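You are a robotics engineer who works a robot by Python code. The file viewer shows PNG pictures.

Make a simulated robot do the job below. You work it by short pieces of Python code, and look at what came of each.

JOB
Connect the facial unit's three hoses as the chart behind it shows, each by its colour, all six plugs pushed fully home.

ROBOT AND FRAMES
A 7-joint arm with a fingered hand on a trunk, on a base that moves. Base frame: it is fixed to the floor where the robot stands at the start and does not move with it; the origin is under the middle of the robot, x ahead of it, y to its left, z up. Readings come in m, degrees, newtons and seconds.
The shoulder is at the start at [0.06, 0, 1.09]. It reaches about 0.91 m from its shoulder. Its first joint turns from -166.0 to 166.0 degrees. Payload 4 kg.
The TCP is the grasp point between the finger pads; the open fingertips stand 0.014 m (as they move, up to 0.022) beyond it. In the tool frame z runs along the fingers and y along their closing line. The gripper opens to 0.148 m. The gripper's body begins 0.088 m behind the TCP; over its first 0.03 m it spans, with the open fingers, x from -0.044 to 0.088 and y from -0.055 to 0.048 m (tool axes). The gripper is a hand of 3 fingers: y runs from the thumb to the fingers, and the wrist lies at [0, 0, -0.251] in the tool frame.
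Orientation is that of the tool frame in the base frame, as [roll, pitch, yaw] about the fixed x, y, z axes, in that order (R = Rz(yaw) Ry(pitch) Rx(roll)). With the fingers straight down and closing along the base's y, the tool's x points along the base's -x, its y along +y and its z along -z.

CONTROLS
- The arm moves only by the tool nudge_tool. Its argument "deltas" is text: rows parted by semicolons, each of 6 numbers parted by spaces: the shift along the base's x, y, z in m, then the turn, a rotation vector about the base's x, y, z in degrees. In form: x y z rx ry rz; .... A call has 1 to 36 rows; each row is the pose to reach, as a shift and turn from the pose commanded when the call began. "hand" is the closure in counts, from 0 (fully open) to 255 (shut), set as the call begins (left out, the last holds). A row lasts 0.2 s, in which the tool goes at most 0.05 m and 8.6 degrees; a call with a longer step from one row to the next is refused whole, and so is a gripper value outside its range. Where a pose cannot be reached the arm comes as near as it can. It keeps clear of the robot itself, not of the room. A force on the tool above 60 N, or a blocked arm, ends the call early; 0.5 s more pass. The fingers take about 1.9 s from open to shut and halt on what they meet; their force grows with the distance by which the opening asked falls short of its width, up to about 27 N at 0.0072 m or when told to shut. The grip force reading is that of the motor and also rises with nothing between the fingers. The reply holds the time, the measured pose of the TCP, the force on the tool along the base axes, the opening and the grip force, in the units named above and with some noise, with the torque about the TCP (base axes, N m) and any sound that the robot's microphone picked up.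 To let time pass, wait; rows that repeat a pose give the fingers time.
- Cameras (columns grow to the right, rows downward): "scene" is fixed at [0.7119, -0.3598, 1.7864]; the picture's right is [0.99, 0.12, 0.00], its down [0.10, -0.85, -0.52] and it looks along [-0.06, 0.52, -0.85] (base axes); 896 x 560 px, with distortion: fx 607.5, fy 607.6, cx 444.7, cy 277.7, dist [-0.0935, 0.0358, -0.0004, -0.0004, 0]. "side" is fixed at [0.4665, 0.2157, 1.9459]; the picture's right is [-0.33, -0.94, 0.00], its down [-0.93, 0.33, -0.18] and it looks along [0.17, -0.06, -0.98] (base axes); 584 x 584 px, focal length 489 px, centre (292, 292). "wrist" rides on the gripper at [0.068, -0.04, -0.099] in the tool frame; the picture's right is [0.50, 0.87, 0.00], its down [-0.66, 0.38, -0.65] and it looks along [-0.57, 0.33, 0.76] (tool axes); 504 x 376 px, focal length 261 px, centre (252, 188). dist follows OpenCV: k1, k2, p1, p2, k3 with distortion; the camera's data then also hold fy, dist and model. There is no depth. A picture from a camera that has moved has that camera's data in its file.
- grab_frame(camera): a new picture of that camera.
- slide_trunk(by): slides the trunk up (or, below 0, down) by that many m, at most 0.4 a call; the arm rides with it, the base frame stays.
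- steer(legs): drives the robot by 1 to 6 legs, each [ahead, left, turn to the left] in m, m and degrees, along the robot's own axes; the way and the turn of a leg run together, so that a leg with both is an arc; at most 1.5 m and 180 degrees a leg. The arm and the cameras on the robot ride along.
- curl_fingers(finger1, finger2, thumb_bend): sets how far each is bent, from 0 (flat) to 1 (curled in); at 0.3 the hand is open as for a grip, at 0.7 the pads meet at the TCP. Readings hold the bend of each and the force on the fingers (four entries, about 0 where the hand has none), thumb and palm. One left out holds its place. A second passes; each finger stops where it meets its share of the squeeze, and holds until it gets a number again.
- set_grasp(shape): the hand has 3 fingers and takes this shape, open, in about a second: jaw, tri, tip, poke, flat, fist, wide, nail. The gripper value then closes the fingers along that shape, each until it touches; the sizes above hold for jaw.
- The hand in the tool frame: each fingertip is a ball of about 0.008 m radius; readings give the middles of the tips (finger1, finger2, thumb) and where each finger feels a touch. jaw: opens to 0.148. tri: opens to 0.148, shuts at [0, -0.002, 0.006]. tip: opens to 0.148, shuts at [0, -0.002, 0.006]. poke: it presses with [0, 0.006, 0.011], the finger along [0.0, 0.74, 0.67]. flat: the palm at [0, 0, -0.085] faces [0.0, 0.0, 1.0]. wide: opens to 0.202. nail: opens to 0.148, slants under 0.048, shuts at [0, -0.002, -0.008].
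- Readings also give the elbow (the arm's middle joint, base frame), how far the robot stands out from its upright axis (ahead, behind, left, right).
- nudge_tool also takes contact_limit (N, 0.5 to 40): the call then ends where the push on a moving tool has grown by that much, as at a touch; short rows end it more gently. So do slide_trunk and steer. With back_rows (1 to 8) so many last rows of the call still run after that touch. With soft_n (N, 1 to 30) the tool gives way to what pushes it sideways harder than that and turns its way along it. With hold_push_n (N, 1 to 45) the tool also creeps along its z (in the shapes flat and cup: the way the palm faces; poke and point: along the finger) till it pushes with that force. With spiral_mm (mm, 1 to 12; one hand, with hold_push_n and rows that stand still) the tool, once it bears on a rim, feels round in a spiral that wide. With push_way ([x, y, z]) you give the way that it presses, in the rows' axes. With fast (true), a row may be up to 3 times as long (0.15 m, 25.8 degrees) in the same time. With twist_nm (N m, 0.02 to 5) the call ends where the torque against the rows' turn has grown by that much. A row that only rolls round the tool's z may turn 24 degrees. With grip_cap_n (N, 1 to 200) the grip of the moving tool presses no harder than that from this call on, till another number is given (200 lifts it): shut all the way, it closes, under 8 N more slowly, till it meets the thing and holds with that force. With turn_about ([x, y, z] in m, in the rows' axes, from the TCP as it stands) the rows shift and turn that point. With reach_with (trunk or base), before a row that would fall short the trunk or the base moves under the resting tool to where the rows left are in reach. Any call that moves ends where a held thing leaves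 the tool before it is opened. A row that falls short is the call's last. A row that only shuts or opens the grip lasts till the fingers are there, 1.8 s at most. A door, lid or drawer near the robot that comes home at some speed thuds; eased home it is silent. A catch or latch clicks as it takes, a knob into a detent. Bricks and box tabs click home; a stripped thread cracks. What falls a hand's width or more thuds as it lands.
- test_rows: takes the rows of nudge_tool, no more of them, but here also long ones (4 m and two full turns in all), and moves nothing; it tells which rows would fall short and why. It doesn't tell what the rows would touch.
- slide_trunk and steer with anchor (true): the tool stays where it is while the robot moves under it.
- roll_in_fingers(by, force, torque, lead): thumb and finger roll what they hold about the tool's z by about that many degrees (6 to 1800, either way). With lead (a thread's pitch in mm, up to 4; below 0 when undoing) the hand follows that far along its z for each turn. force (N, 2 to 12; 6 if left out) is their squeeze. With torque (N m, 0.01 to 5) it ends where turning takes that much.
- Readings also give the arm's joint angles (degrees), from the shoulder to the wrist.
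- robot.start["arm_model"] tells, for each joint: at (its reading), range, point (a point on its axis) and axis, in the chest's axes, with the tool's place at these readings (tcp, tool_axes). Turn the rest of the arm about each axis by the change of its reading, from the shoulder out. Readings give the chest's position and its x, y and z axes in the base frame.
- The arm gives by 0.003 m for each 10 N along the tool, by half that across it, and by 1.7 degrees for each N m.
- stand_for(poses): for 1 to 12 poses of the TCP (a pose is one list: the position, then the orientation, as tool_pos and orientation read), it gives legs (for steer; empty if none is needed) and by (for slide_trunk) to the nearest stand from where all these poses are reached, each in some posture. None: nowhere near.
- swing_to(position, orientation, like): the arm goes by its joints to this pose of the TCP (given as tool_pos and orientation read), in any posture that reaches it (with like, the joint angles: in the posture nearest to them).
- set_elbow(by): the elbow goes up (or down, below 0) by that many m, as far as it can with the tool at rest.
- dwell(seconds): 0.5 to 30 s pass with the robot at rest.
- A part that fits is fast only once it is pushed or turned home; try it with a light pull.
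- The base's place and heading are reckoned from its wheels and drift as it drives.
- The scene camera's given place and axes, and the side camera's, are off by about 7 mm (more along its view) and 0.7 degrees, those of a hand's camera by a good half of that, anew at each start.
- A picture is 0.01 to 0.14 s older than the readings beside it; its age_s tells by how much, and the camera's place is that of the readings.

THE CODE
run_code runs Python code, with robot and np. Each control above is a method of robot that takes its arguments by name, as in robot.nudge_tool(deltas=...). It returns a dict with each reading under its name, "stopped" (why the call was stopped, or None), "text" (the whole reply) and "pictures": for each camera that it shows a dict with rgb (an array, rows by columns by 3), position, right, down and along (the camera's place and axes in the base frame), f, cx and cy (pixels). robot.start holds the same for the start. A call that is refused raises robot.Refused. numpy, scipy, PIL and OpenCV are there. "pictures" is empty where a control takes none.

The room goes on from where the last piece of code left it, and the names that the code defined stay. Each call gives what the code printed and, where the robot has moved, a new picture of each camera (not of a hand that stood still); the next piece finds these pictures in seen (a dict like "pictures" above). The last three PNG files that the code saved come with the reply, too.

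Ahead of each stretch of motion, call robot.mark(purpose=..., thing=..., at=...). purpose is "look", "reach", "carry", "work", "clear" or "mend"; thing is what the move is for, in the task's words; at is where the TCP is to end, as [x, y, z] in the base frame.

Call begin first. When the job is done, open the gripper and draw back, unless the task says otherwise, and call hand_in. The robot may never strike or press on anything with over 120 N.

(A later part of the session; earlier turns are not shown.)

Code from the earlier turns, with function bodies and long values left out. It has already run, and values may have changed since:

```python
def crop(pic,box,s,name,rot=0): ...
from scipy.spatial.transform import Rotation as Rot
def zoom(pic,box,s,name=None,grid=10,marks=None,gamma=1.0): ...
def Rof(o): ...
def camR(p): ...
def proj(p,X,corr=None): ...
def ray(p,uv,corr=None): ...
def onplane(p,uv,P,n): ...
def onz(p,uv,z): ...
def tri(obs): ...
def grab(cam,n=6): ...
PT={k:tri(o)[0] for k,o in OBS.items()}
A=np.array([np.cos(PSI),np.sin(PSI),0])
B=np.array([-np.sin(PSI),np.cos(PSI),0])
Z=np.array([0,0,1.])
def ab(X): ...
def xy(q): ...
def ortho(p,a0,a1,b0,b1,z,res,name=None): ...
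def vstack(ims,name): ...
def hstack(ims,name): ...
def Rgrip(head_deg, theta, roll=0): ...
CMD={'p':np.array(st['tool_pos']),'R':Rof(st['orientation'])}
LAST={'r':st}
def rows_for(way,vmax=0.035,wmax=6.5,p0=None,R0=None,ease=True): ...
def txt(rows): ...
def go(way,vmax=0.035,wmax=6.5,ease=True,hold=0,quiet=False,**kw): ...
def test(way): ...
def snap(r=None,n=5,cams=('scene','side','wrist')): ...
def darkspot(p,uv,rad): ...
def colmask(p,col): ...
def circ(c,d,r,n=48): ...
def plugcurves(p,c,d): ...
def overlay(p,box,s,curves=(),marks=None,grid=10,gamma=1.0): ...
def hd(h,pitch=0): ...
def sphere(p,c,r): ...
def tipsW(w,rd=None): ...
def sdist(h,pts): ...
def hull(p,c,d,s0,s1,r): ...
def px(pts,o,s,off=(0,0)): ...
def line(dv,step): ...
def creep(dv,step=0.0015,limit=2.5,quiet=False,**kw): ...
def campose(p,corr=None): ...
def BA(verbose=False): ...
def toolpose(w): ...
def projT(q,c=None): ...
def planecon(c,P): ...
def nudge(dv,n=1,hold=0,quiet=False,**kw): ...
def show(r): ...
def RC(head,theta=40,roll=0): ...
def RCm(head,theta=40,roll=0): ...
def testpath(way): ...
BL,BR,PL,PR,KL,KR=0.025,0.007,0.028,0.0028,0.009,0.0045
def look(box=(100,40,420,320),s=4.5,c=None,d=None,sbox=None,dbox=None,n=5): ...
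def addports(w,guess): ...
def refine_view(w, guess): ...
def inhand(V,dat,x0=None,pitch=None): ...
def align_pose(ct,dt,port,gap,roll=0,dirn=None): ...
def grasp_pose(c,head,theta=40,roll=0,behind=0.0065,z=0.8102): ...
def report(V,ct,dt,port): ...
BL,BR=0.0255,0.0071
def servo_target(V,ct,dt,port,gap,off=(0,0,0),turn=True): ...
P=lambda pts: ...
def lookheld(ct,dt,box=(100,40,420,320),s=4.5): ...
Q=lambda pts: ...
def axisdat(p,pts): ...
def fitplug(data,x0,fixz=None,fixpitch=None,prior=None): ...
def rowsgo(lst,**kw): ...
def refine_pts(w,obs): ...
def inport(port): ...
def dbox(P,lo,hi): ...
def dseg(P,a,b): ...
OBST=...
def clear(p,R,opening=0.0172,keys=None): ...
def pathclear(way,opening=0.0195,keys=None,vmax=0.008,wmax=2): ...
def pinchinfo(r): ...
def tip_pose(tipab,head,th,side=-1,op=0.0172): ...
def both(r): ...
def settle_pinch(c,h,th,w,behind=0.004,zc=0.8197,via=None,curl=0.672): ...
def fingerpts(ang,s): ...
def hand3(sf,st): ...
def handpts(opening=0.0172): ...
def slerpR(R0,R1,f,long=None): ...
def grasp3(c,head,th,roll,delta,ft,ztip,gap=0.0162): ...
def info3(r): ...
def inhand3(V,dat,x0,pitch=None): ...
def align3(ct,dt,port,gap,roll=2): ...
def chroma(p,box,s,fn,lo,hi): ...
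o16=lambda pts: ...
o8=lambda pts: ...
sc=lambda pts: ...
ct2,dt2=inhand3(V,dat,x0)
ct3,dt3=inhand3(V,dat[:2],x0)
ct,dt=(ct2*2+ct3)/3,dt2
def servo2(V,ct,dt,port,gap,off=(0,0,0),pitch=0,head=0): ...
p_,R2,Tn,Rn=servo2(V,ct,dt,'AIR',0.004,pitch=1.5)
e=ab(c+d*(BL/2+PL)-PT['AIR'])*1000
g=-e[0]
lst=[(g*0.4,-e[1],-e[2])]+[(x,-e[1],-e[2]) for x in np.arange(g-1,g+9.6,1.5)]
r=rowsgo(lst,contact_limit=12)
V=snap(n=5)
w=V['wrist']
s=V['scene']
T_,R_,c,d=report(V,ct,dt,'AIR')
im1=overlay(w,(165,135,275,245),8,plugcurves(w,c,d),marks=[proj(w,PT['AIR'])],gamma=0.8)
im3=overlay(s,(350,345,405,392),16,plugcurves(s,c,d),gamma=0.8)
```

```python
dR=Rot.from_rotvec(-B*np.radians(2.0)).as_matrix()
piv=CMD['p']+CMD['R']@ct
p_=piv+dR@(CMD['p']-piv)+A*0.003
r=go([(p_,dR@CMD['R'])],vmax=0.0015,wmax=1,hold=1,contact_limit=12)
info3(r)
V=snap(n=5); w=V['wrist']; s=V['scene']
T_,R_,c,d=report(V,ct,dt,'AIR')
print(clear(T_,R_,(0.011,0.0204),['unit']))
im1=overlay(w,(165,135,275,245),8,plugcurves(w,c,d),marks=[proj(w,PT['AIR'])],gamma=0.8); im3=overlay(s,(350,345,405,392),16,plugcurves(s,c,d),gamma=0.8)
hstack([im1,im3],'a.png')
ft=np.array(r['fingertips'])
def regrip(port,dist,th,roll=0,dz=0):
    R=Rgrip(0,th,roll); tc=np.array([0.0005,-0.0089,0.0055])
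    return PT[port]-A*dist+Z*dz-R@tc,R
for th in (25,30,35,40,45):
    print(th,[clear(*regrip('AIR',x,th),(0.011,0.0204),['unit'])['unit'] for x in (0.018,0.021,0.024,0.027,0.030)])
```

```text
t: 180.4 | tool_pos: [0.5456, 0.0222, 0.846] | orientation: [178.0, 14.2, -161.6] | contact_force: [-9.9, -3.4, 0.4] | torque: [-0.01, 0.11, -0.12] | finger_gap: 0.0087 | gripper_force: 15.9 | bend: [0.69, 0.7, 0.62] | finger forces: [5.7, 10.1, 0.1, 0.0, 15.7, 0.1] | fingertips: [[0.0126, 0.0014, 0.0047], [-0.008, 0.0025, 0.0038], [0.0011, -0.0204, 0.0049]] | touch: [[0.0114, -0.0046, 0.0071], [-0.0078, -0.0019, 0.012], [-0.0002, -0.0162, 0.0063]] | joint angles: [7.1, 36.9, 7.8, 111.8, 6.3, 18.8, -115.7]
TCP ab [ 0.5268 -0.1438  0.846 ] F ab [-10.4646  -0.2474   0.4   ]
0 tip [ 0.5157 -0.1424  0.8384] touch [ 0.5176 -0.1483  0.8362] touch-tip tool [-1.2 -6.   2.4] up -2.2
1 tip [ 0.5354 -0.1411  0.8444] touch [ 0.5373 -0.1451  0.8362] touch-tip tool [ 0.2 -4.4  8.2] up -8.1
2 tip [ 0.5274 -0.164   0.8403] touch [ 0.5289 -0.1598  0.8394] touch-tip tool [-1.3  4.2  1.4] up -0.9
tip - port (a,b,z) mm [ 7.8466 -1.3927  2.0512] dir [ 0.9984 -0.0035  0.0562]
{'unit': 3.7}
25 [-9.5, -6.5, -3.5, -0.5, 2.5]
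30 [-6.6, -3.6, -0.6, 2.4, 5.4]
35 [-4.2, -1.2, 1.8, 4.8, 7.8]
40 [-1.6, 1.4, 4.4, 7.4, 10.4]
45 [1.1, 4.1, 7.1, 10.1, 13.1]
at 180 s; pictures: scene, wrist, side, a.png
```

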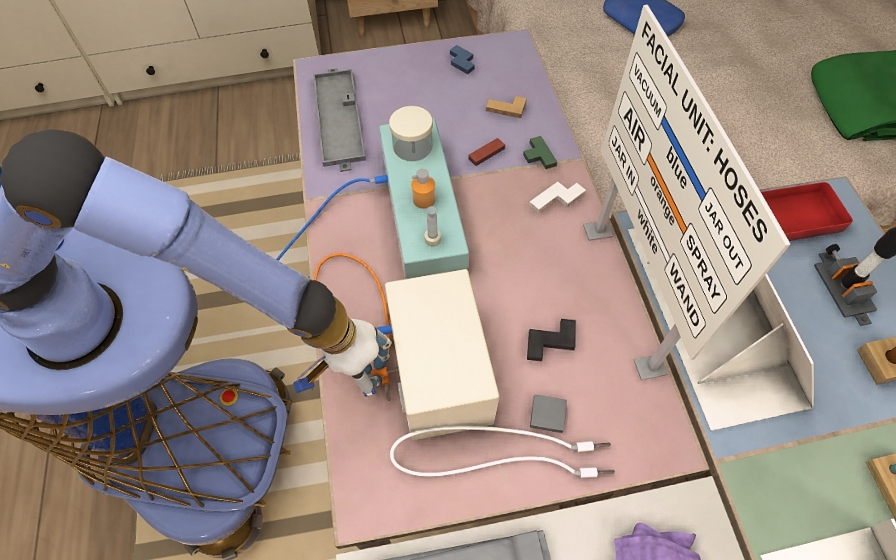

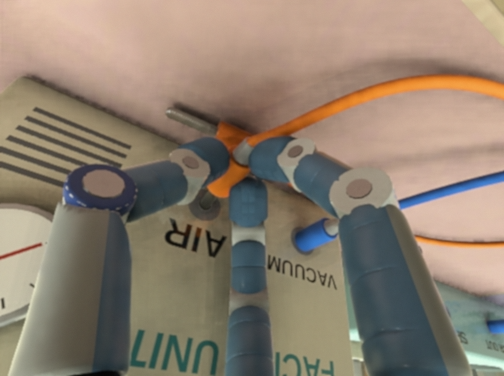

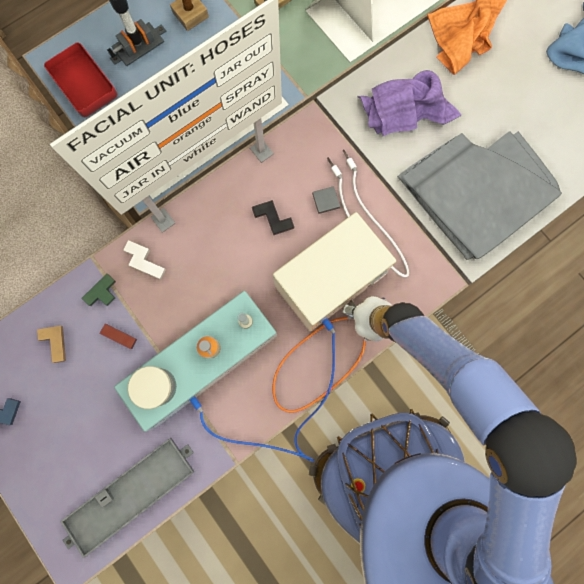

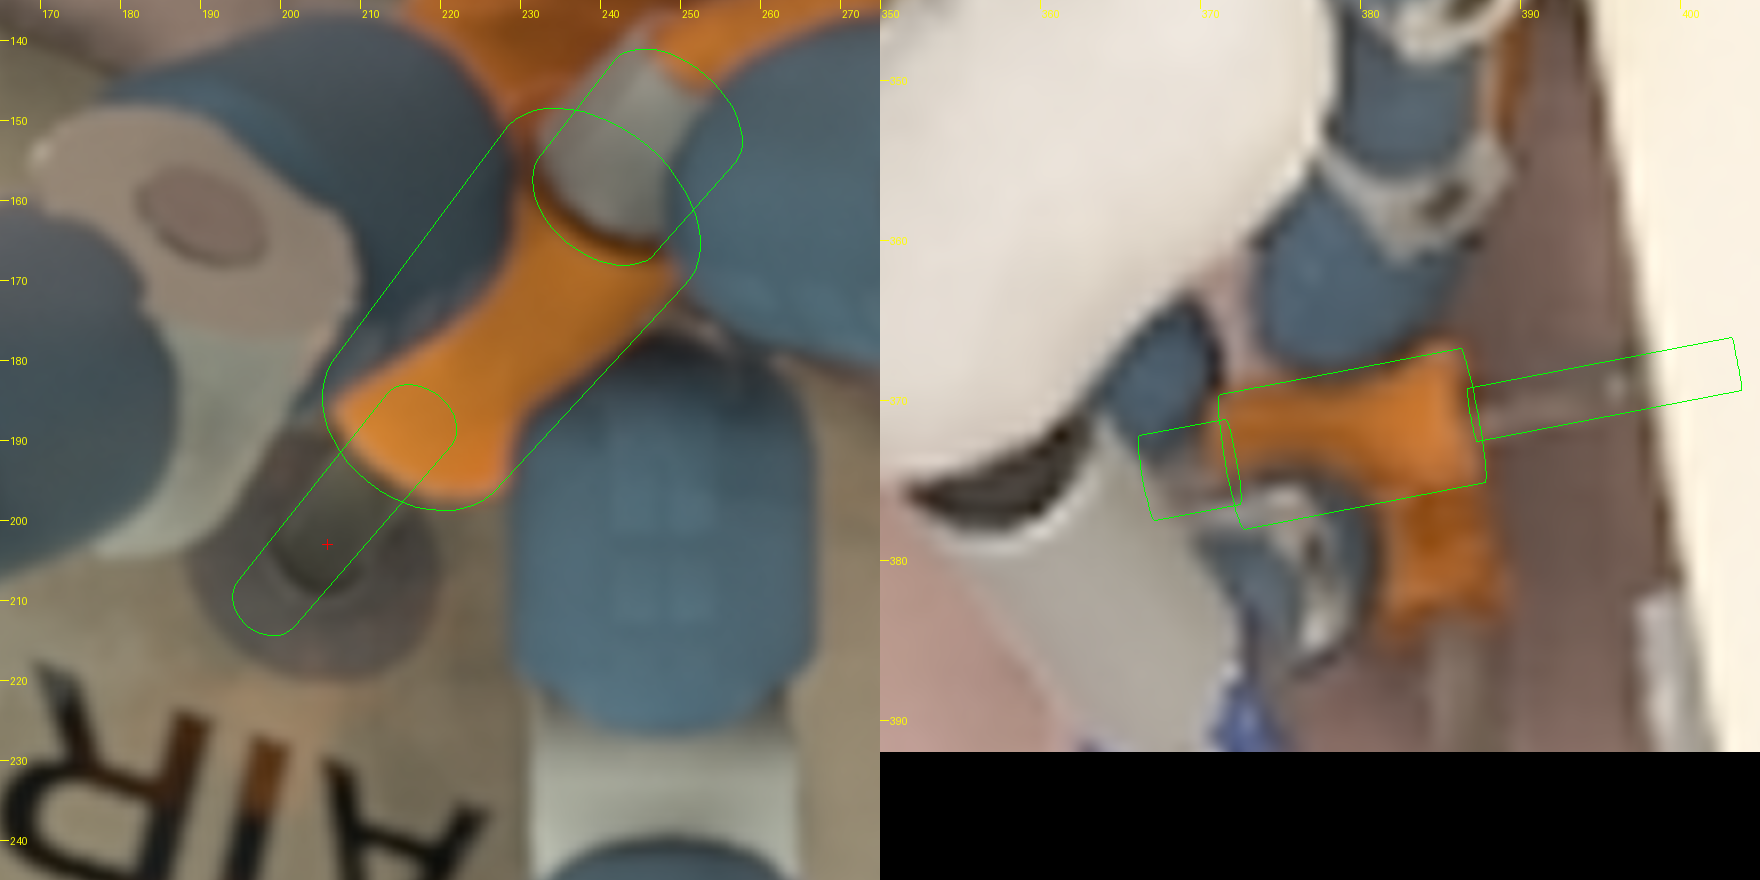

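```python
def RD(head,theta=44,roll=0): return Rgrip(head,theta,roll)@Rot.from_euler('z',30,degrees=True).as_matrix()
print(ab(CMD['p']), ab(T_), ab(np.array(r['tool_pos'])))
```

```text
[ 0.5302 -0.145   0.8467] [ 0.5243 -0.1439  0.8474] [ 0.5268 -0.1438  0.846 ]
at 180 s; pictures: none, as the robot has not moved
```

```python
_h3=hand3
def hand3(*o):
    if len(o)==2: return _h3(*o)
    H=_h3(0.01,0.02); nb=len(fingerpts(np.radians(30),0.01))*3; body=H[nb:]
    out=[]
    for ang,s_ in zip((30,150,-90),o):
        if s_ is None:   # curled right in
            Rz=Rot.from_euler('z',ang+90,degrees=True).as_matrix()
            pts=[([0,0.029,-0.039],0.009),([0,0.008,-0.030],0.01),([0,-0.0264,-0.0415],0.013),([0,-0.032,-0.09],0.013)]
            for (a_,ra),(b_,rb) in zip(pts[:-1],pts[1:]):
                for t in np.linspace(0,1,6): out.append(np.r_[Rz@(np.array(a_)*(1-t)+np.array(b_)*t),ra*(1-t)+rb*t])
        else: out+=list(fingerpts(np.radians(ang),s_))
    return np.vstack([np.array(out,float),body])
pa=ab(PT['AIR'])
def capd(P,a,b,rad):
    a=np.array(a); b=np.array(b); t=np.clip((P-a)@(b-a)/((b-a)@(b-a)),0,1); return np.linalg.norm(P-a-t[:,None]*(b-a),axis=1)-rad
OBST['plug']=lambda P: capd(P,pa-[0.041,0,0],pa-[0.025,0,0],0.0071)
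OBST['table']=lambda P: np.where(P[:,0]>0.425,P[:,2]-0.801,1)
p0=CMD['p'].copy(); R0=CMD['R'].copy()
Rr=RD(0,44); top=xy([0.513,pa[1],0.868])
way=[(p0+xy([-0.007,0.001,0.012]),slerpR(R0,Rr,0.2)),(top,Rr)]
print(testpath(way)); print(pathclear(way,(0.026,0.012,0.026),['unit','gauge','vac','vacboot','plug','table']))
for o in [(0.026,0.012,0.026),(0.026,0.0,0.026),(0.026,None,0.026)]: print(clear(top,Rr,o,['unit','plug','table']))
for a_ in (0.518,0.538,0.541): print(a_,clear(xy([a_,pa[1],0.851]),Rr,(0.0145,None,0.0145),['unit','gauge','vac','vacboot','table','inner']))
print(testpath(way+[(xy([0.518,pa[1],0.851]),Rr),(xy([0.547,pa[1],0.851]),Rr)]))
```

```text
every row is in reach
{'unit': 0.8, 'gauge': 21.7, 'vac': 42.3, 'vacboot': 45.5, 'plug': -0.4, 'table': 29.6}
{'unit': 31.4, 'plug': 16.7, 'table': 45.7}
{'unit': 38.8, 'plug': 10.0, 'table': 45.7}
{'unit': 50.3, 'plug': 17.4, 'table': 45.7}
0.518 {'unit': 41.5, 'gauge': 40.7, 'vac': 49.4, 'vacboot': 43.4, 'inner': 23.9, 'table': 32.6}
0.538 {'unit': 21.5, 'gauge': 25.6, 'vac': 37.3, 'vacboot': 35.7, 'inner': 17.6, 'table': 32.6}
0.541 {'unit': 18.5, 'gauge': 23.7, 'vac': 36.0, 'vacboot': 35.2, 'inner': 17.6, 'table': 32.6}
every row is in reach
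at 180 s; pictures: scene, wrist, side
```

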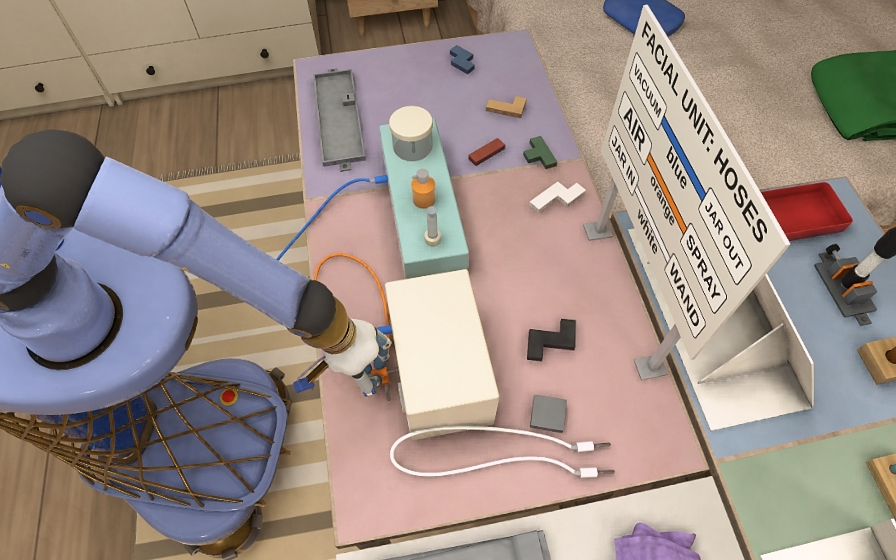

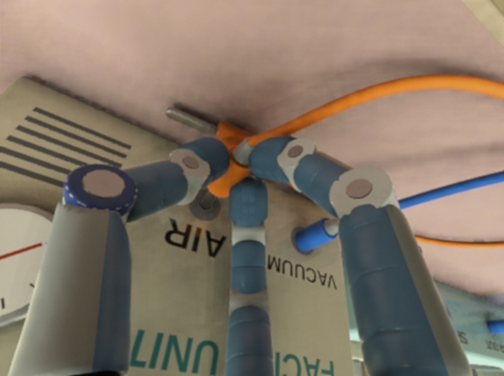

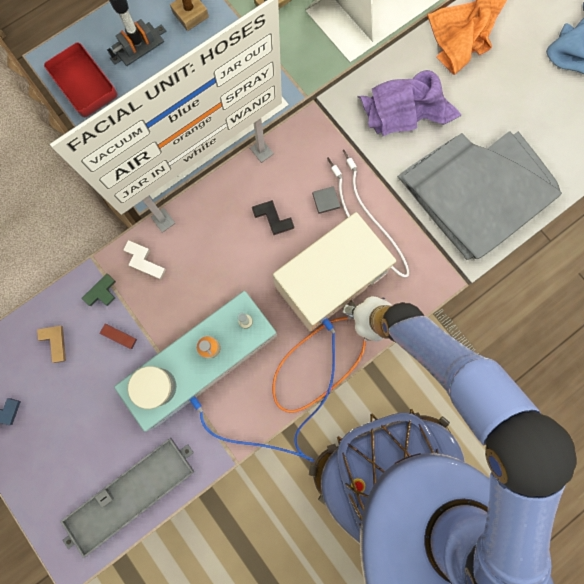

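```python
robot.mark(purpose='reach',thing='rear of the orange plug in AIR, to press it home',at=list(map(float,xy([0.518,pa[1],0.851]))))
r=rowsgo([(-2.8,0.6,0)])
r=robot.curl_fingers(finger1=0.58,finger2=0.668,thumb_bend=0.58); LAST['r']=r; show(r)
V=snap(n=5); w=V['wrist']; s=V['scene']
c=PT['AIR']+A*(0.0075-PL-BL/2); d=A
im1=overlay(w,(165,115,285,235),7.3,plugcurves(w,c,d),marks=[proj(w,PT['AIR'])],gamma=0.8); im3=overlay(s,(350,345,405,392),16,plugcurves(s,c,d),gamma=0.8)
hstack([im1,im3],'a.png')
```

```text
t: 180.8 | tool_pos: [0.5451, 0.0224, 0.8459] | orientation: [178.0, 14.3, -161.6] | contact_force: [-3.8, -2.4, 1.0] | torque: [-0.03, 0.04, -0.1] | finger_gap: 0.0086 | gripper_force: 15.4 | bend: [0.69, 0.7, 0.62] | finger forces: [5.3, 9.1, 0.0, 0.1, 16.1, 0.0] | fingertips: [[0.0126, 0.0014, 0.0047], [-0.0079, 0.0038, 0.0051], [0.0011, -0.0204, 0.0049]] | touch: [[0.0107, -0.0047, 0.0069], [-0.0078, -0.0022, 0.0127], [0.0006, -0.0158, 0.0061]] | joint angles: [7.2, 36.8, 7.9, 112.2, 6.3, 18.5, -115.8]
TCP ab [ 0.5264 -0.1435  0.8459] F ab [-4.3478 -1.1387  1.    ]
t: 182.1 | tool_pos: [0.5471, 0.0243, 0.8454] | orientation: [178.0, 14.7, -161.4] | contact_force: [0.2, -0.3, 0.0] | mean force: [-0.99, -0.72, 0.39] | torque: [-0.01, 0.02, -0.01] | finger_gap: 0.0375 | gripper_force: 0.1 | bend: [0.57, 0.65, 0.57] | finger forces: [0.0, 0.1, 0.1, 0.0, 0.1, 0.1] | fingertips: [[0.0296, 0.0128, 0.0052], [-0.015, 0.0068, 0.0065], [0.0, -0.0313, 0.0061]] | joint angles: [7.4, 36.8, 8.2, 112.2, 6.3, 18.2, -116.0]
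TCP ab [ 0.5288 -0.1423  0.8454] F ab [-1.1614 -0.387   0.39  ]
at 182 s; pictures: scene, wrist, side, a.png
```

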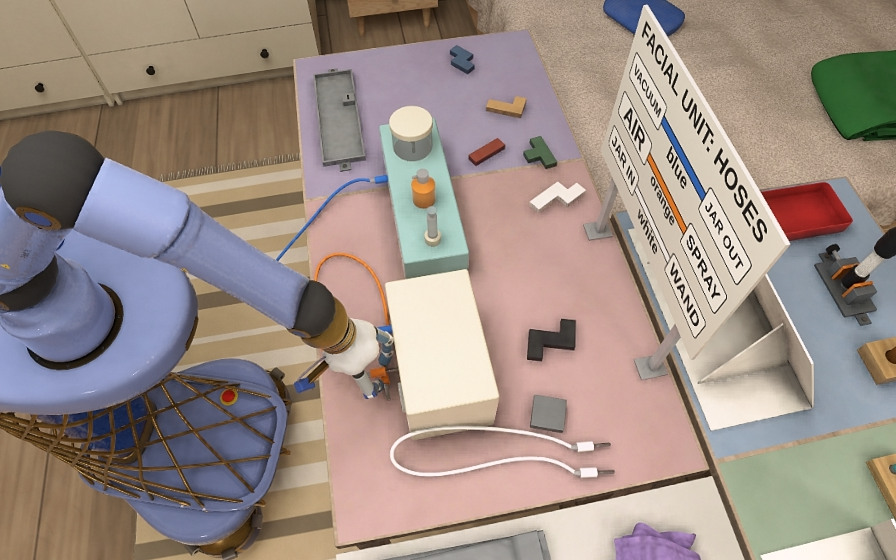

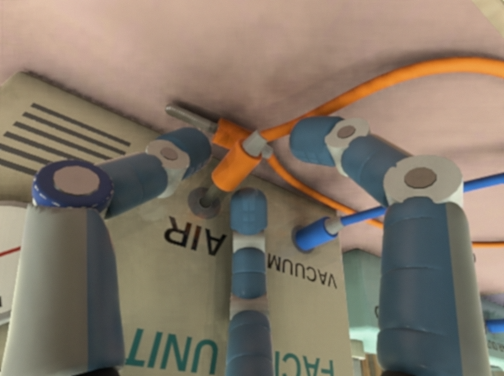

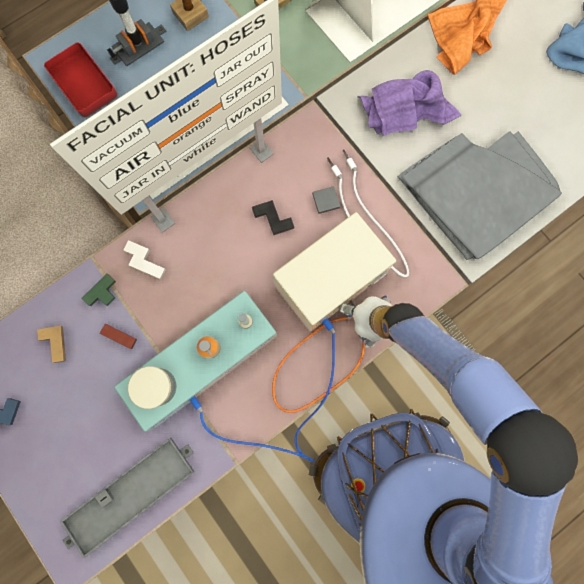

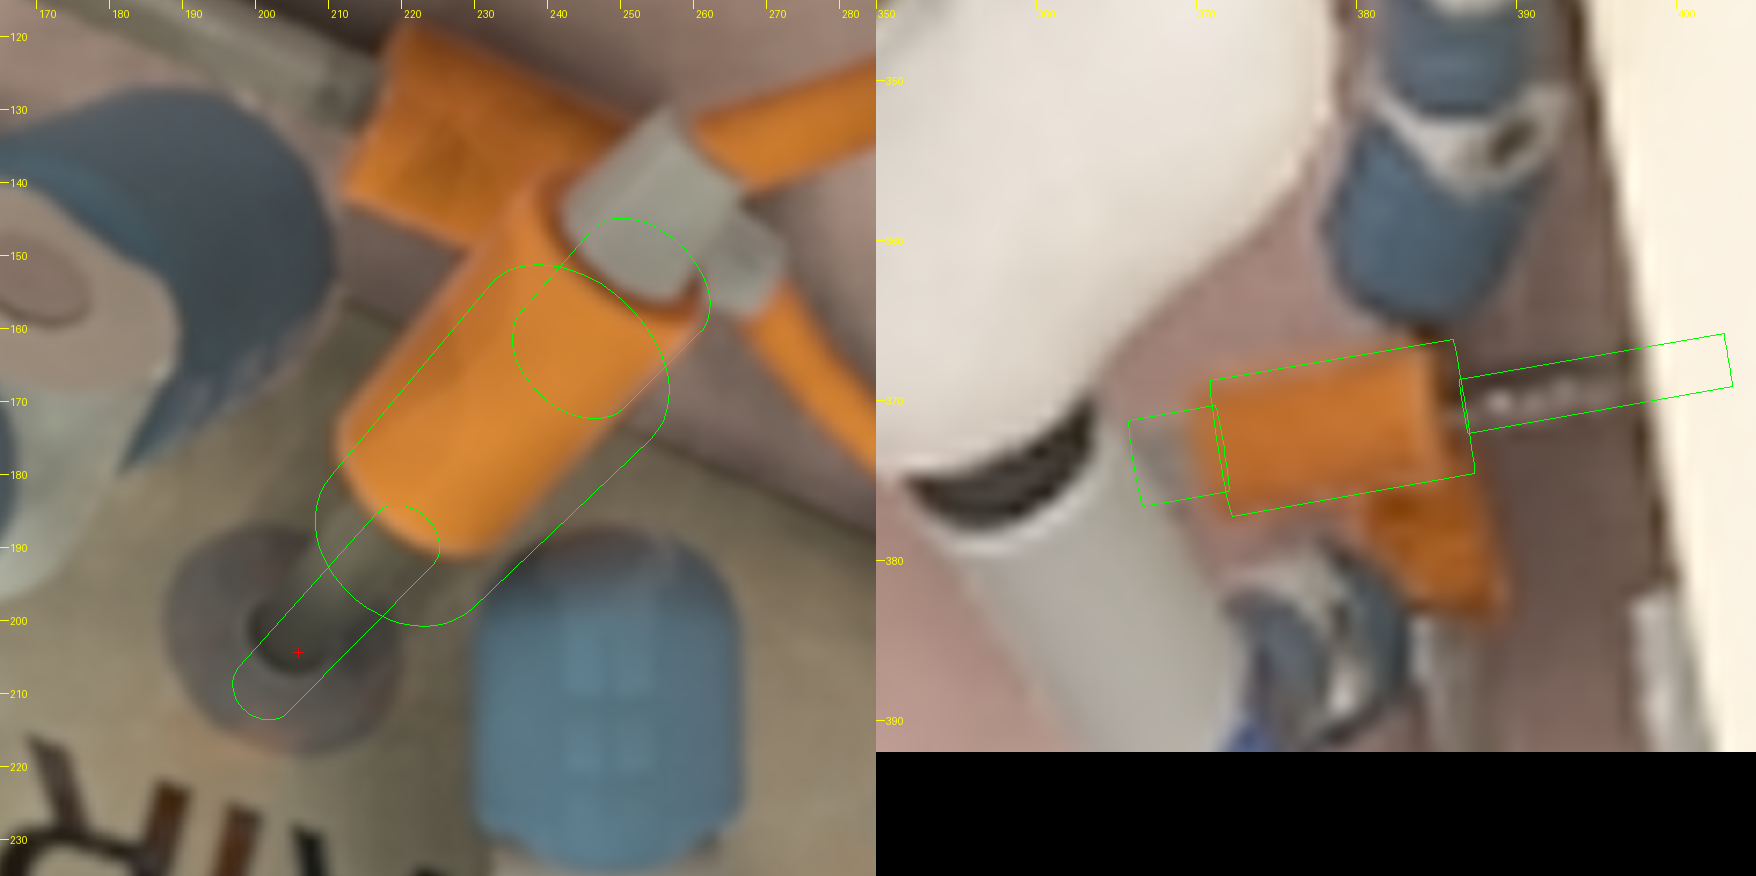

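```python
refine_pts(w,[('AIR',np.array([203.9,202.6]))])
o7=lambda pts: np.array(px(pts,(165,115),7.3))
sc=lambda pts: np.array(px(pts,(350,345),16,(876,0)))
dat=[(w,'b',o7([(336,440),(350,490),(400,540),(455,557),(505,537),(600,435),(690,335),(400,335),(470,253),(528,185),(560,174)])),
     (s,'b',sc([(1190,400),(1200,480),(1250,378),(1400,348),(1432,400),(1442,460),(1280,505),(1350,495)]))]
c,h,pt=fitplug(dat,np.r_[ab(c),0,3],prior=inport('AIR')); d=hd(h,pt)
print('depth',(c+d*(BL/2+PL)-PT['AIR'])@A*1000,'rear',ab(c-d*BL/2))
im1=overlay(w,(165,115,285,235),7.3,plugcurves(w,c,d),marks=[proj(w,PT['AIR'])],gamma=0.8); im3=overlay(s,(350,345,405,392),16,plugcurves(s,c,d),gamma=0.8)
hstack([im1,im3],'a.png')
```

```text
view corr mm [0.0049 1.2016 0.5625] [0.14 0.13]
plug [ 0.5304 -0.1504  0.8363 -1.3352  5.993 ] sd [0.0004 0.0002 0.0004 0.5016 0.8345] res [ 0.2 -0.2 -0.3 -0.2  0.4  0.4  0.   1.1  0.4 -0.1 -0.3 -0.3 -1.   0.3  0.4 -0.2 -0.2 -0.7 -0.4 -0.   0.2]
depth 3.6155183426640205 rear [ 0.5177 -0.1501  0.835 ]
at 182 s; pictures: a.png
```

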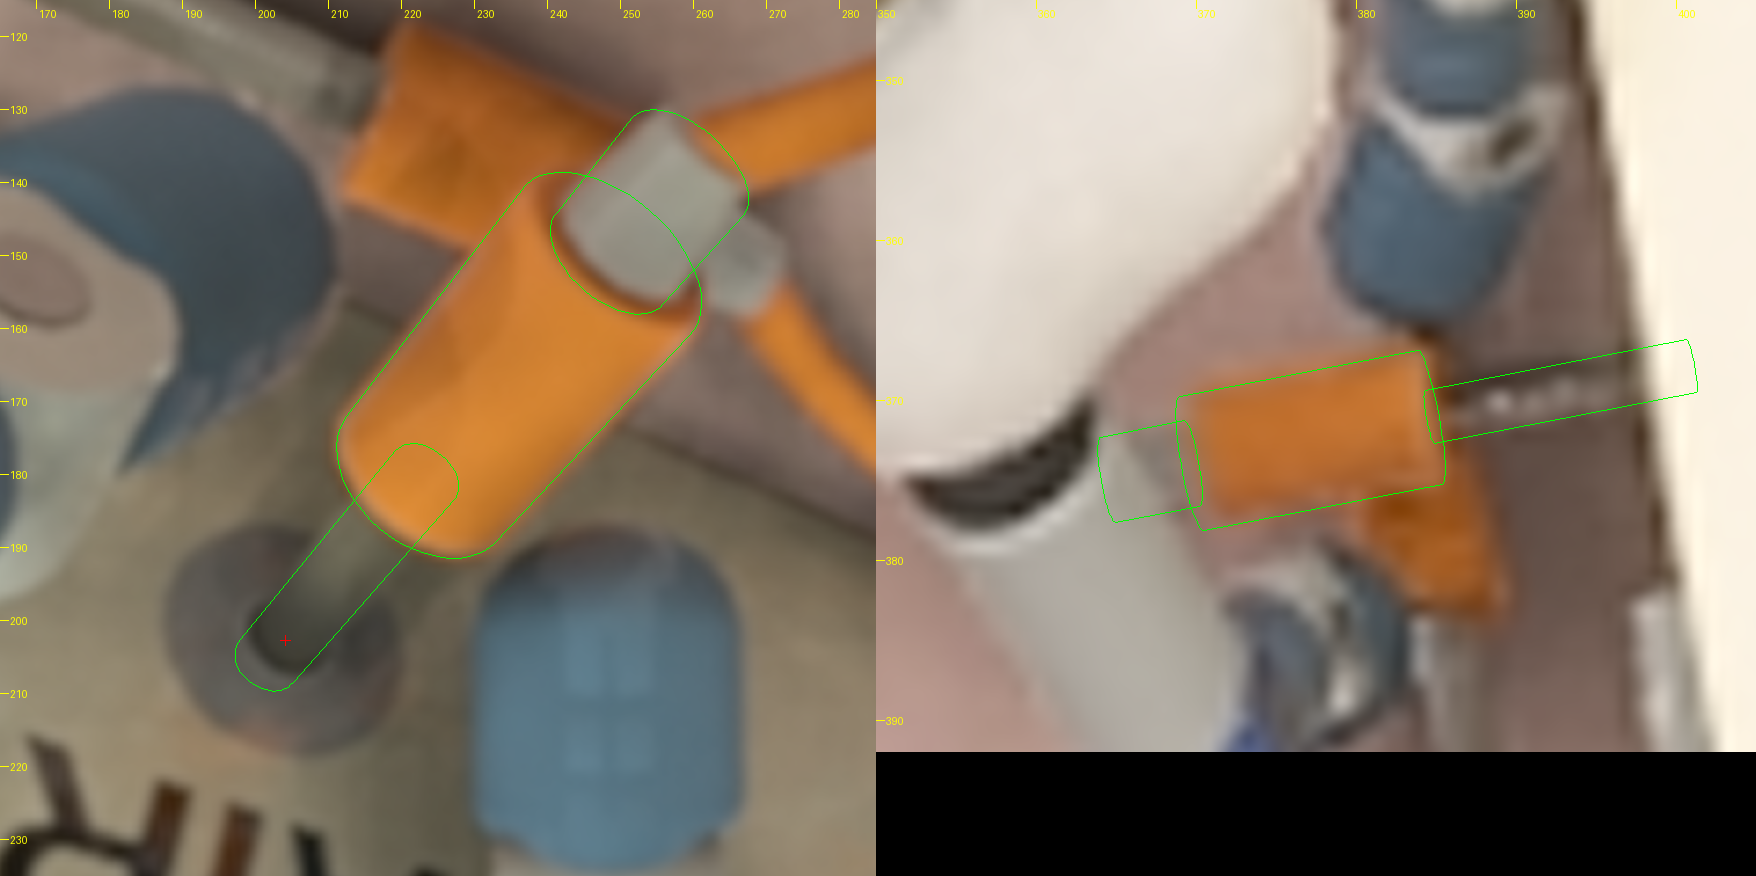

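```python
cP,dP=c.copy(),d.copy()
p0=CMD['p'].copy(); R0=CMD['R'].copy()
Rr=RD(0,44); top=xy([0.512,-0.1503,0.863])
way=[(p0+xy([-0.007,0.001,0.011]),slerpR(R0,Rr,0.25)),(top,Rr)]
print(pathclear(way,(0.031,0.016,0.031),['unit','gauge','plug']))
r=go(way,vmax=0.012,wmax=7)
if not r['stopped']:
    r=robot.curl_fingers(finger2=1.0); LAST['r']=r; show(r)
V=snap(n=5); w=V['wrist']; s=V['scene']
print(ab(toolpose(w)[0]))
im1=overlay(w,(180,90,330,270),5,plugcurves(w,cP,dP),marks=[proj(w,PT['AIR'])],gamma=0.8); im3=overlay(s,(350,345,405,392),16,plugcurves(s,cP,dP),gamma=0.8)
hstack([im1,im3],'a.png')
```

```text
{'unit': 1.7, 'gauge': 23.9, 'plug': 2.0}
t: 184.5 | tool_pos: [0.5333, 0.0126, 0.8616] | orientation: [154.1, 36.6, 158.7] | contact_force: [0.6, -0.4, -1.0] | torque: [0.0, -0.01, 0.0] | finger_gap: 0.0407 | gripper_force: 0.1 | bend: [0.57, 0.66, 0.57] | finger forces: [0.0, 0.0, 0.0, 0.0, 0.0, 0.0] | fingertips: [[0.0282, 0.0158, 0.0061], [-0.0131, 0.0075, 0.0062], [-0.0001, -0.0319, 0.0056]] | joint angles: [50.2, 46.5, 47.2, 136.1, 9.7, -28.4, -111.7]
TCP ab [ 0.5121 -0.1492  0.8616] F ab [ 0.451  -0.5627 -1.    ]
t: 185.8 | tool_pos: [0.5334, 0.0127, 0.8616] | orientation: [154.2, 36.6, 158.7] | contact_force: [0.2, -0.2, 0.4] | mean force: [0.26, 0.3, 0.01] | torque: [-0.01, -0.04, 0.0] | finger_gap: 0.0407 | gripper_force: 0.0 | bend: [0.57, 0.91, 0.38] | finger forces: [0.0, 0.0, 0.0, 0.0, 0.1, 0.0] | fingertips: [[0.0282, 0.0158, 0.0061], [0.0189, -0.0105, -0.028], [-0.0001, -0.0319, 0.0056]] | joint angles: [50.2, 46.5, 47.2, 136.0, 9.7, -28.3, -111.7]
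TCP ab [ 0.5123 -0.1492  0.8616] F ab [0.3385 0.2073 0.01  ]
[ 0.5118 -0.1492  0.8626]
at 186 s; pictures: scene, wrist, side, a.png
```

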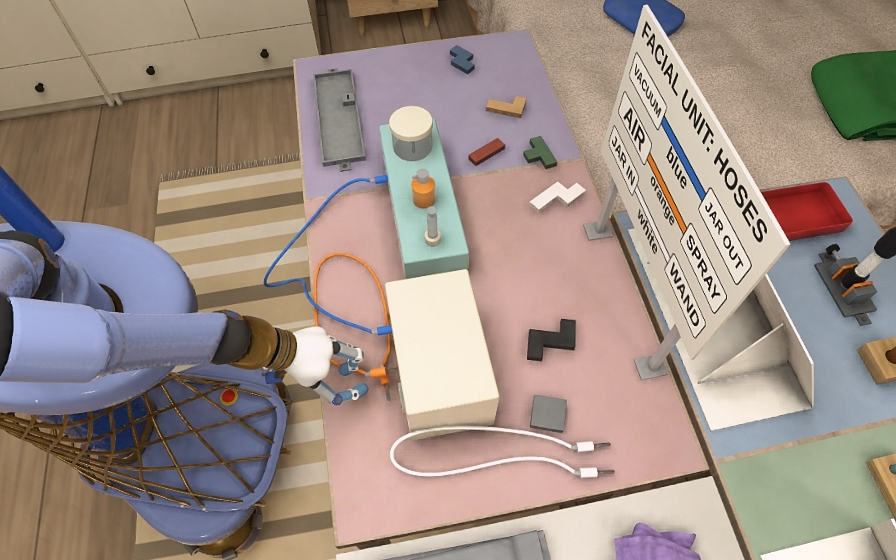

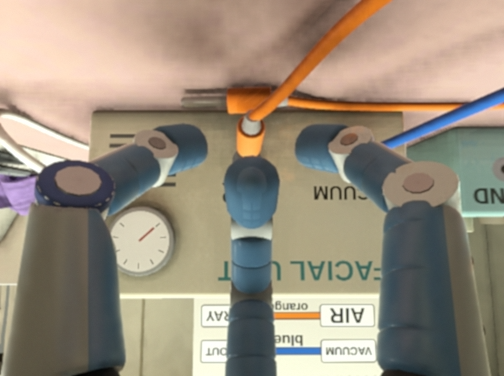

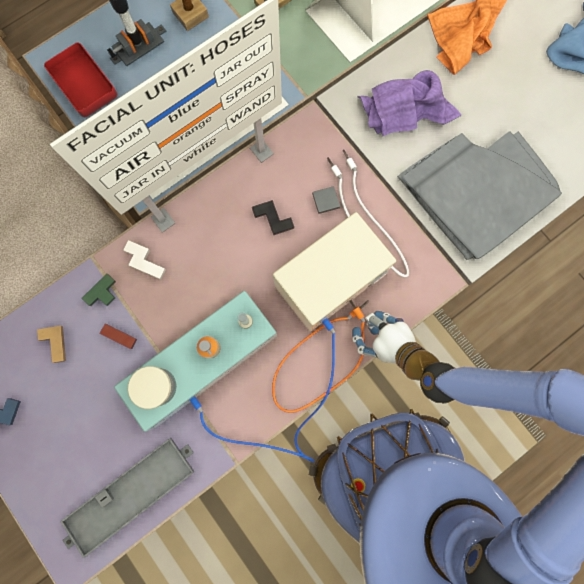

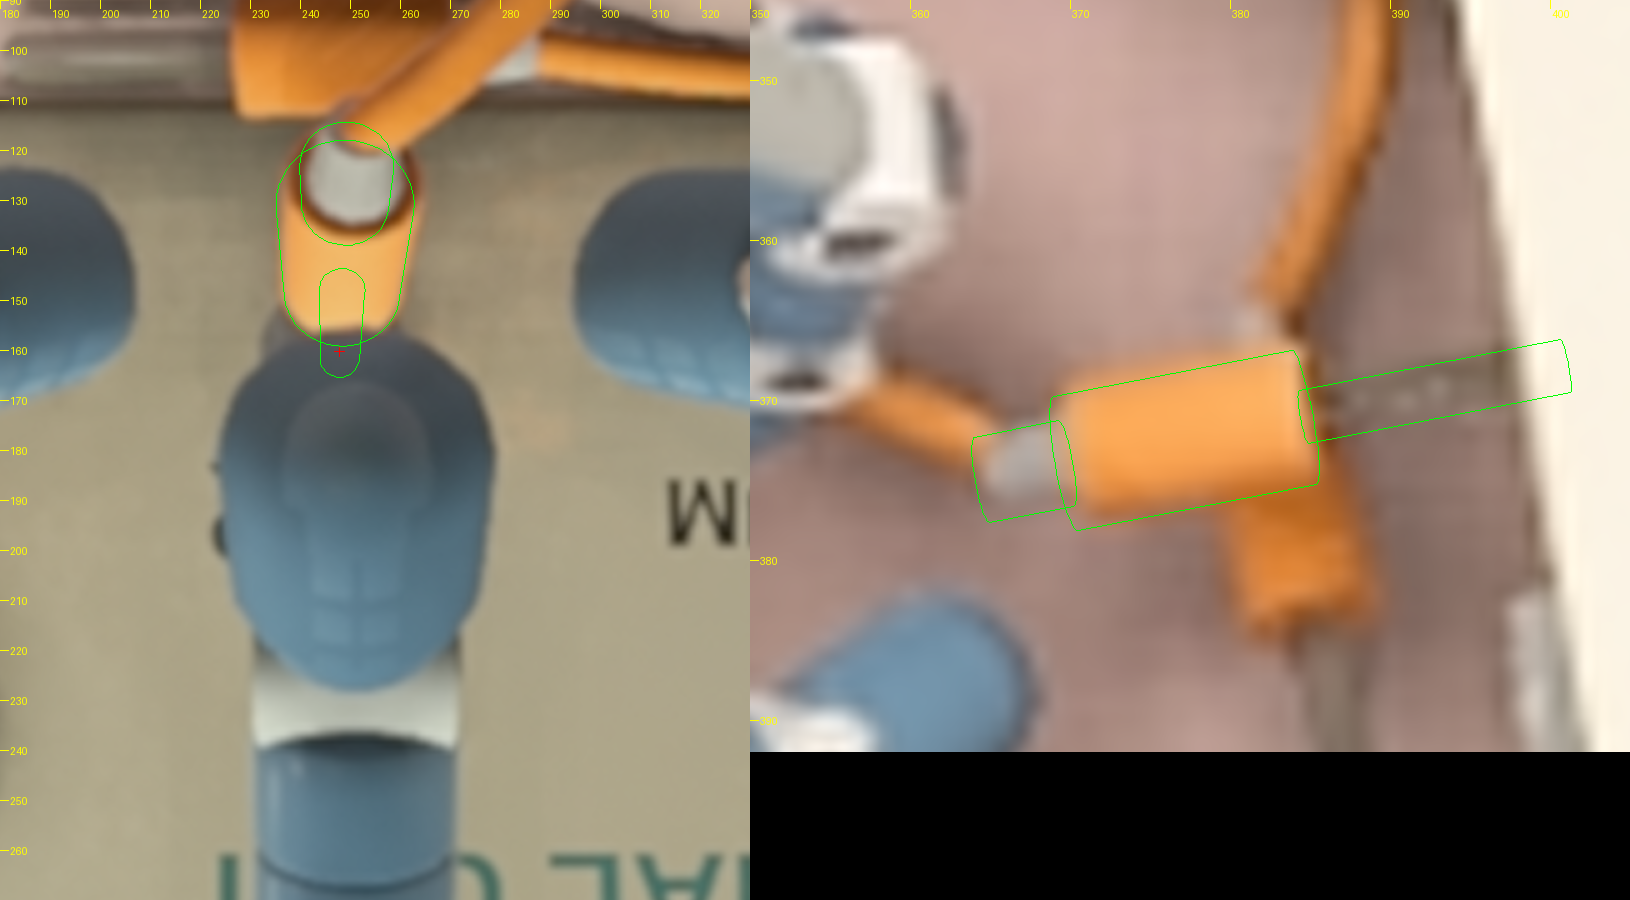

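```python
o5=lambda pts: np.array(px(pts,(180,90),5))
sc=lambda pts: np.array(px(pts,(350,345),16,(750,0)))
dat=[(w,'b',o5([(280,195),(424,180),(284,290),(408,285),(295,140),(415,150)])),
     (w,'e',o5([(352,135)])),
     (s,'b',sc([(1060,400),(1072,480),(1120,372),(1270,348),(1305,400),(1315,460),(1150,508),(1250,493)]))]
c,h,pt=fitplug(dat,np.r_[ab(cP),0,6],prior=lambda c,d: inport('AIR')(c,d)*0.25); d=hd(h,pt)
print('depth',(c+d*(BL/2+PL)-PT['AIR'])@A*1000,'rear',ab(c-d*BL/2))
T_,R_=toolpose(w); print('TCP',ab(T_))
ft=np.array(LAST['r']['fingertips']); print([ab(T_+R_@f) for f in ft])
for f in ft: print(proj(w,T_+R_@f))
for s_ in (0.0145,0.012): print(ab(R_@np.array([0,-s_,0.005])),ab(R_@np.array([0.866*s_,0.5*s_,0.005])))
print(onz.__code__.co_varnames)
im1=overlay(w,(180,90,330,270),5,plugcurves(w,c,d),marks=[proj(w,PT['AIR'])]+[proj(w,T_+R_@f) for f in ft],gamma=0.8); im3=overlay(s,(350,345,405,392),16,plugcurves(s,c,d),gamma=0.8)
hstack([im1,im3],'a.png')
for k in ('VAC','WAND'): print(k,proj(w,PT[k]))
```

```text
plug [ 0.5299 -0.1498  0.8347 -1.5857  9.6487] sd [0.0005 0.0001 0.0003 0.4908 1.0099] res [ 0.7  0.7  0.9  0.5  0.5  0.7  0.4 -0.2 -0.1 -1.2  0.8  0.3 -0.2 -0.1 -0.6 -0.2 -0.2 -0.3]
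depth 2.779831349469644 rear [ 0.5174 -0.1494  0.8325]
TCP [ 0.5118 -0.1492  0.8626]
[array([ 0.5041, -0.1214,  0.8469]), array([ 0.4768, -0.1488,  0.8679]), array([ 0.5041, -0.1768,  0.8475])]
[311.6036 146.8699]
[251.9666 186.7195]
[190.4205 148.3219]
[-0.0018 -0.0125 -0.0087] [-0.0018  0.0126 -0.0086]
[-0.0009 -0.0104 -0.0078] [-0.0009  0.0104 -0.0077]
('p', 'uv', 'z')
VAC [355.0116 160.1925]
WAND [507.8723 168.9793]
at 186 s; pictures: a.png
```

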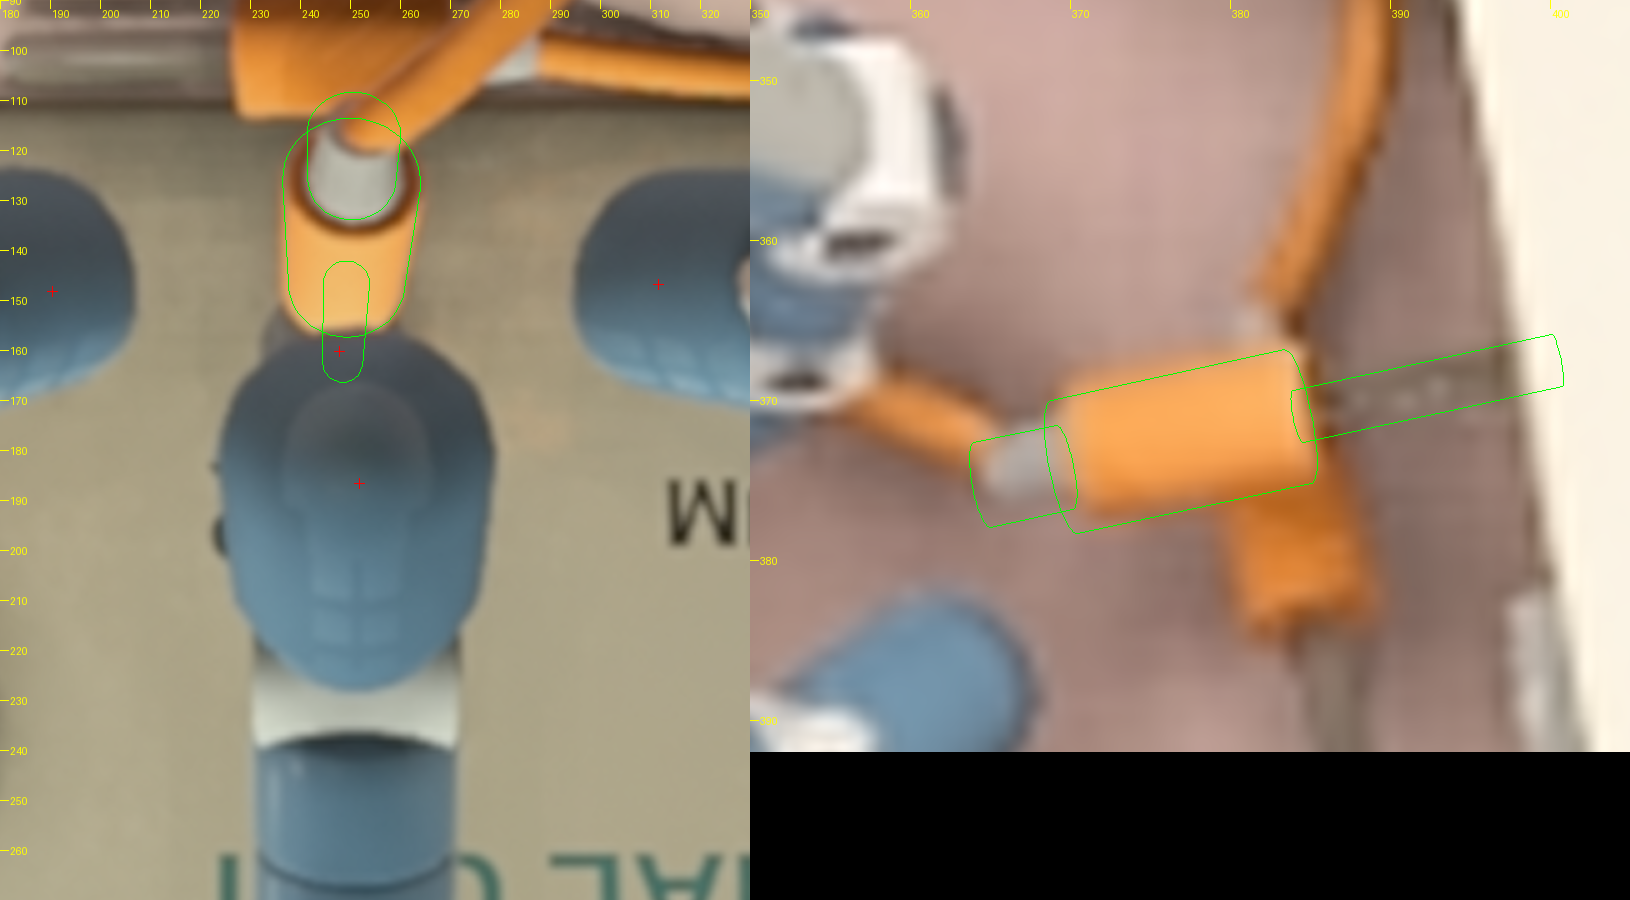

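```python
def ring(p,c,rad): 
    t=np.linspace(0,2*np.pi,40); return proj(p,c+rad*(np.cos(t)[:,None]*B+np.sin(t)[:,None]*Z))
edge=[proj(w,xy(np.array([[0.5668,-0.264,0.801],[0.5668,-0.038,0.801],[0.5668,-0.038,0.933],[0.5668,-0.264,0.933],[0.5668,-0.264,0.801]])))]
im1=overlay(w,(464,145,504,195),16,[ring(w,PT['WAND'],0.0105)],gamma=0.8)
im2=overlay(w,(215,135,265,185),16,[ring(w,PT['AIR'],0.0105)],gamma=0.8)
hstack([im1,im2],'a.png')
overlay(w,(0,0,504,376),3,edge).save('b.png')
```

```text
at 186 s; pictures: a.png, b.png
```

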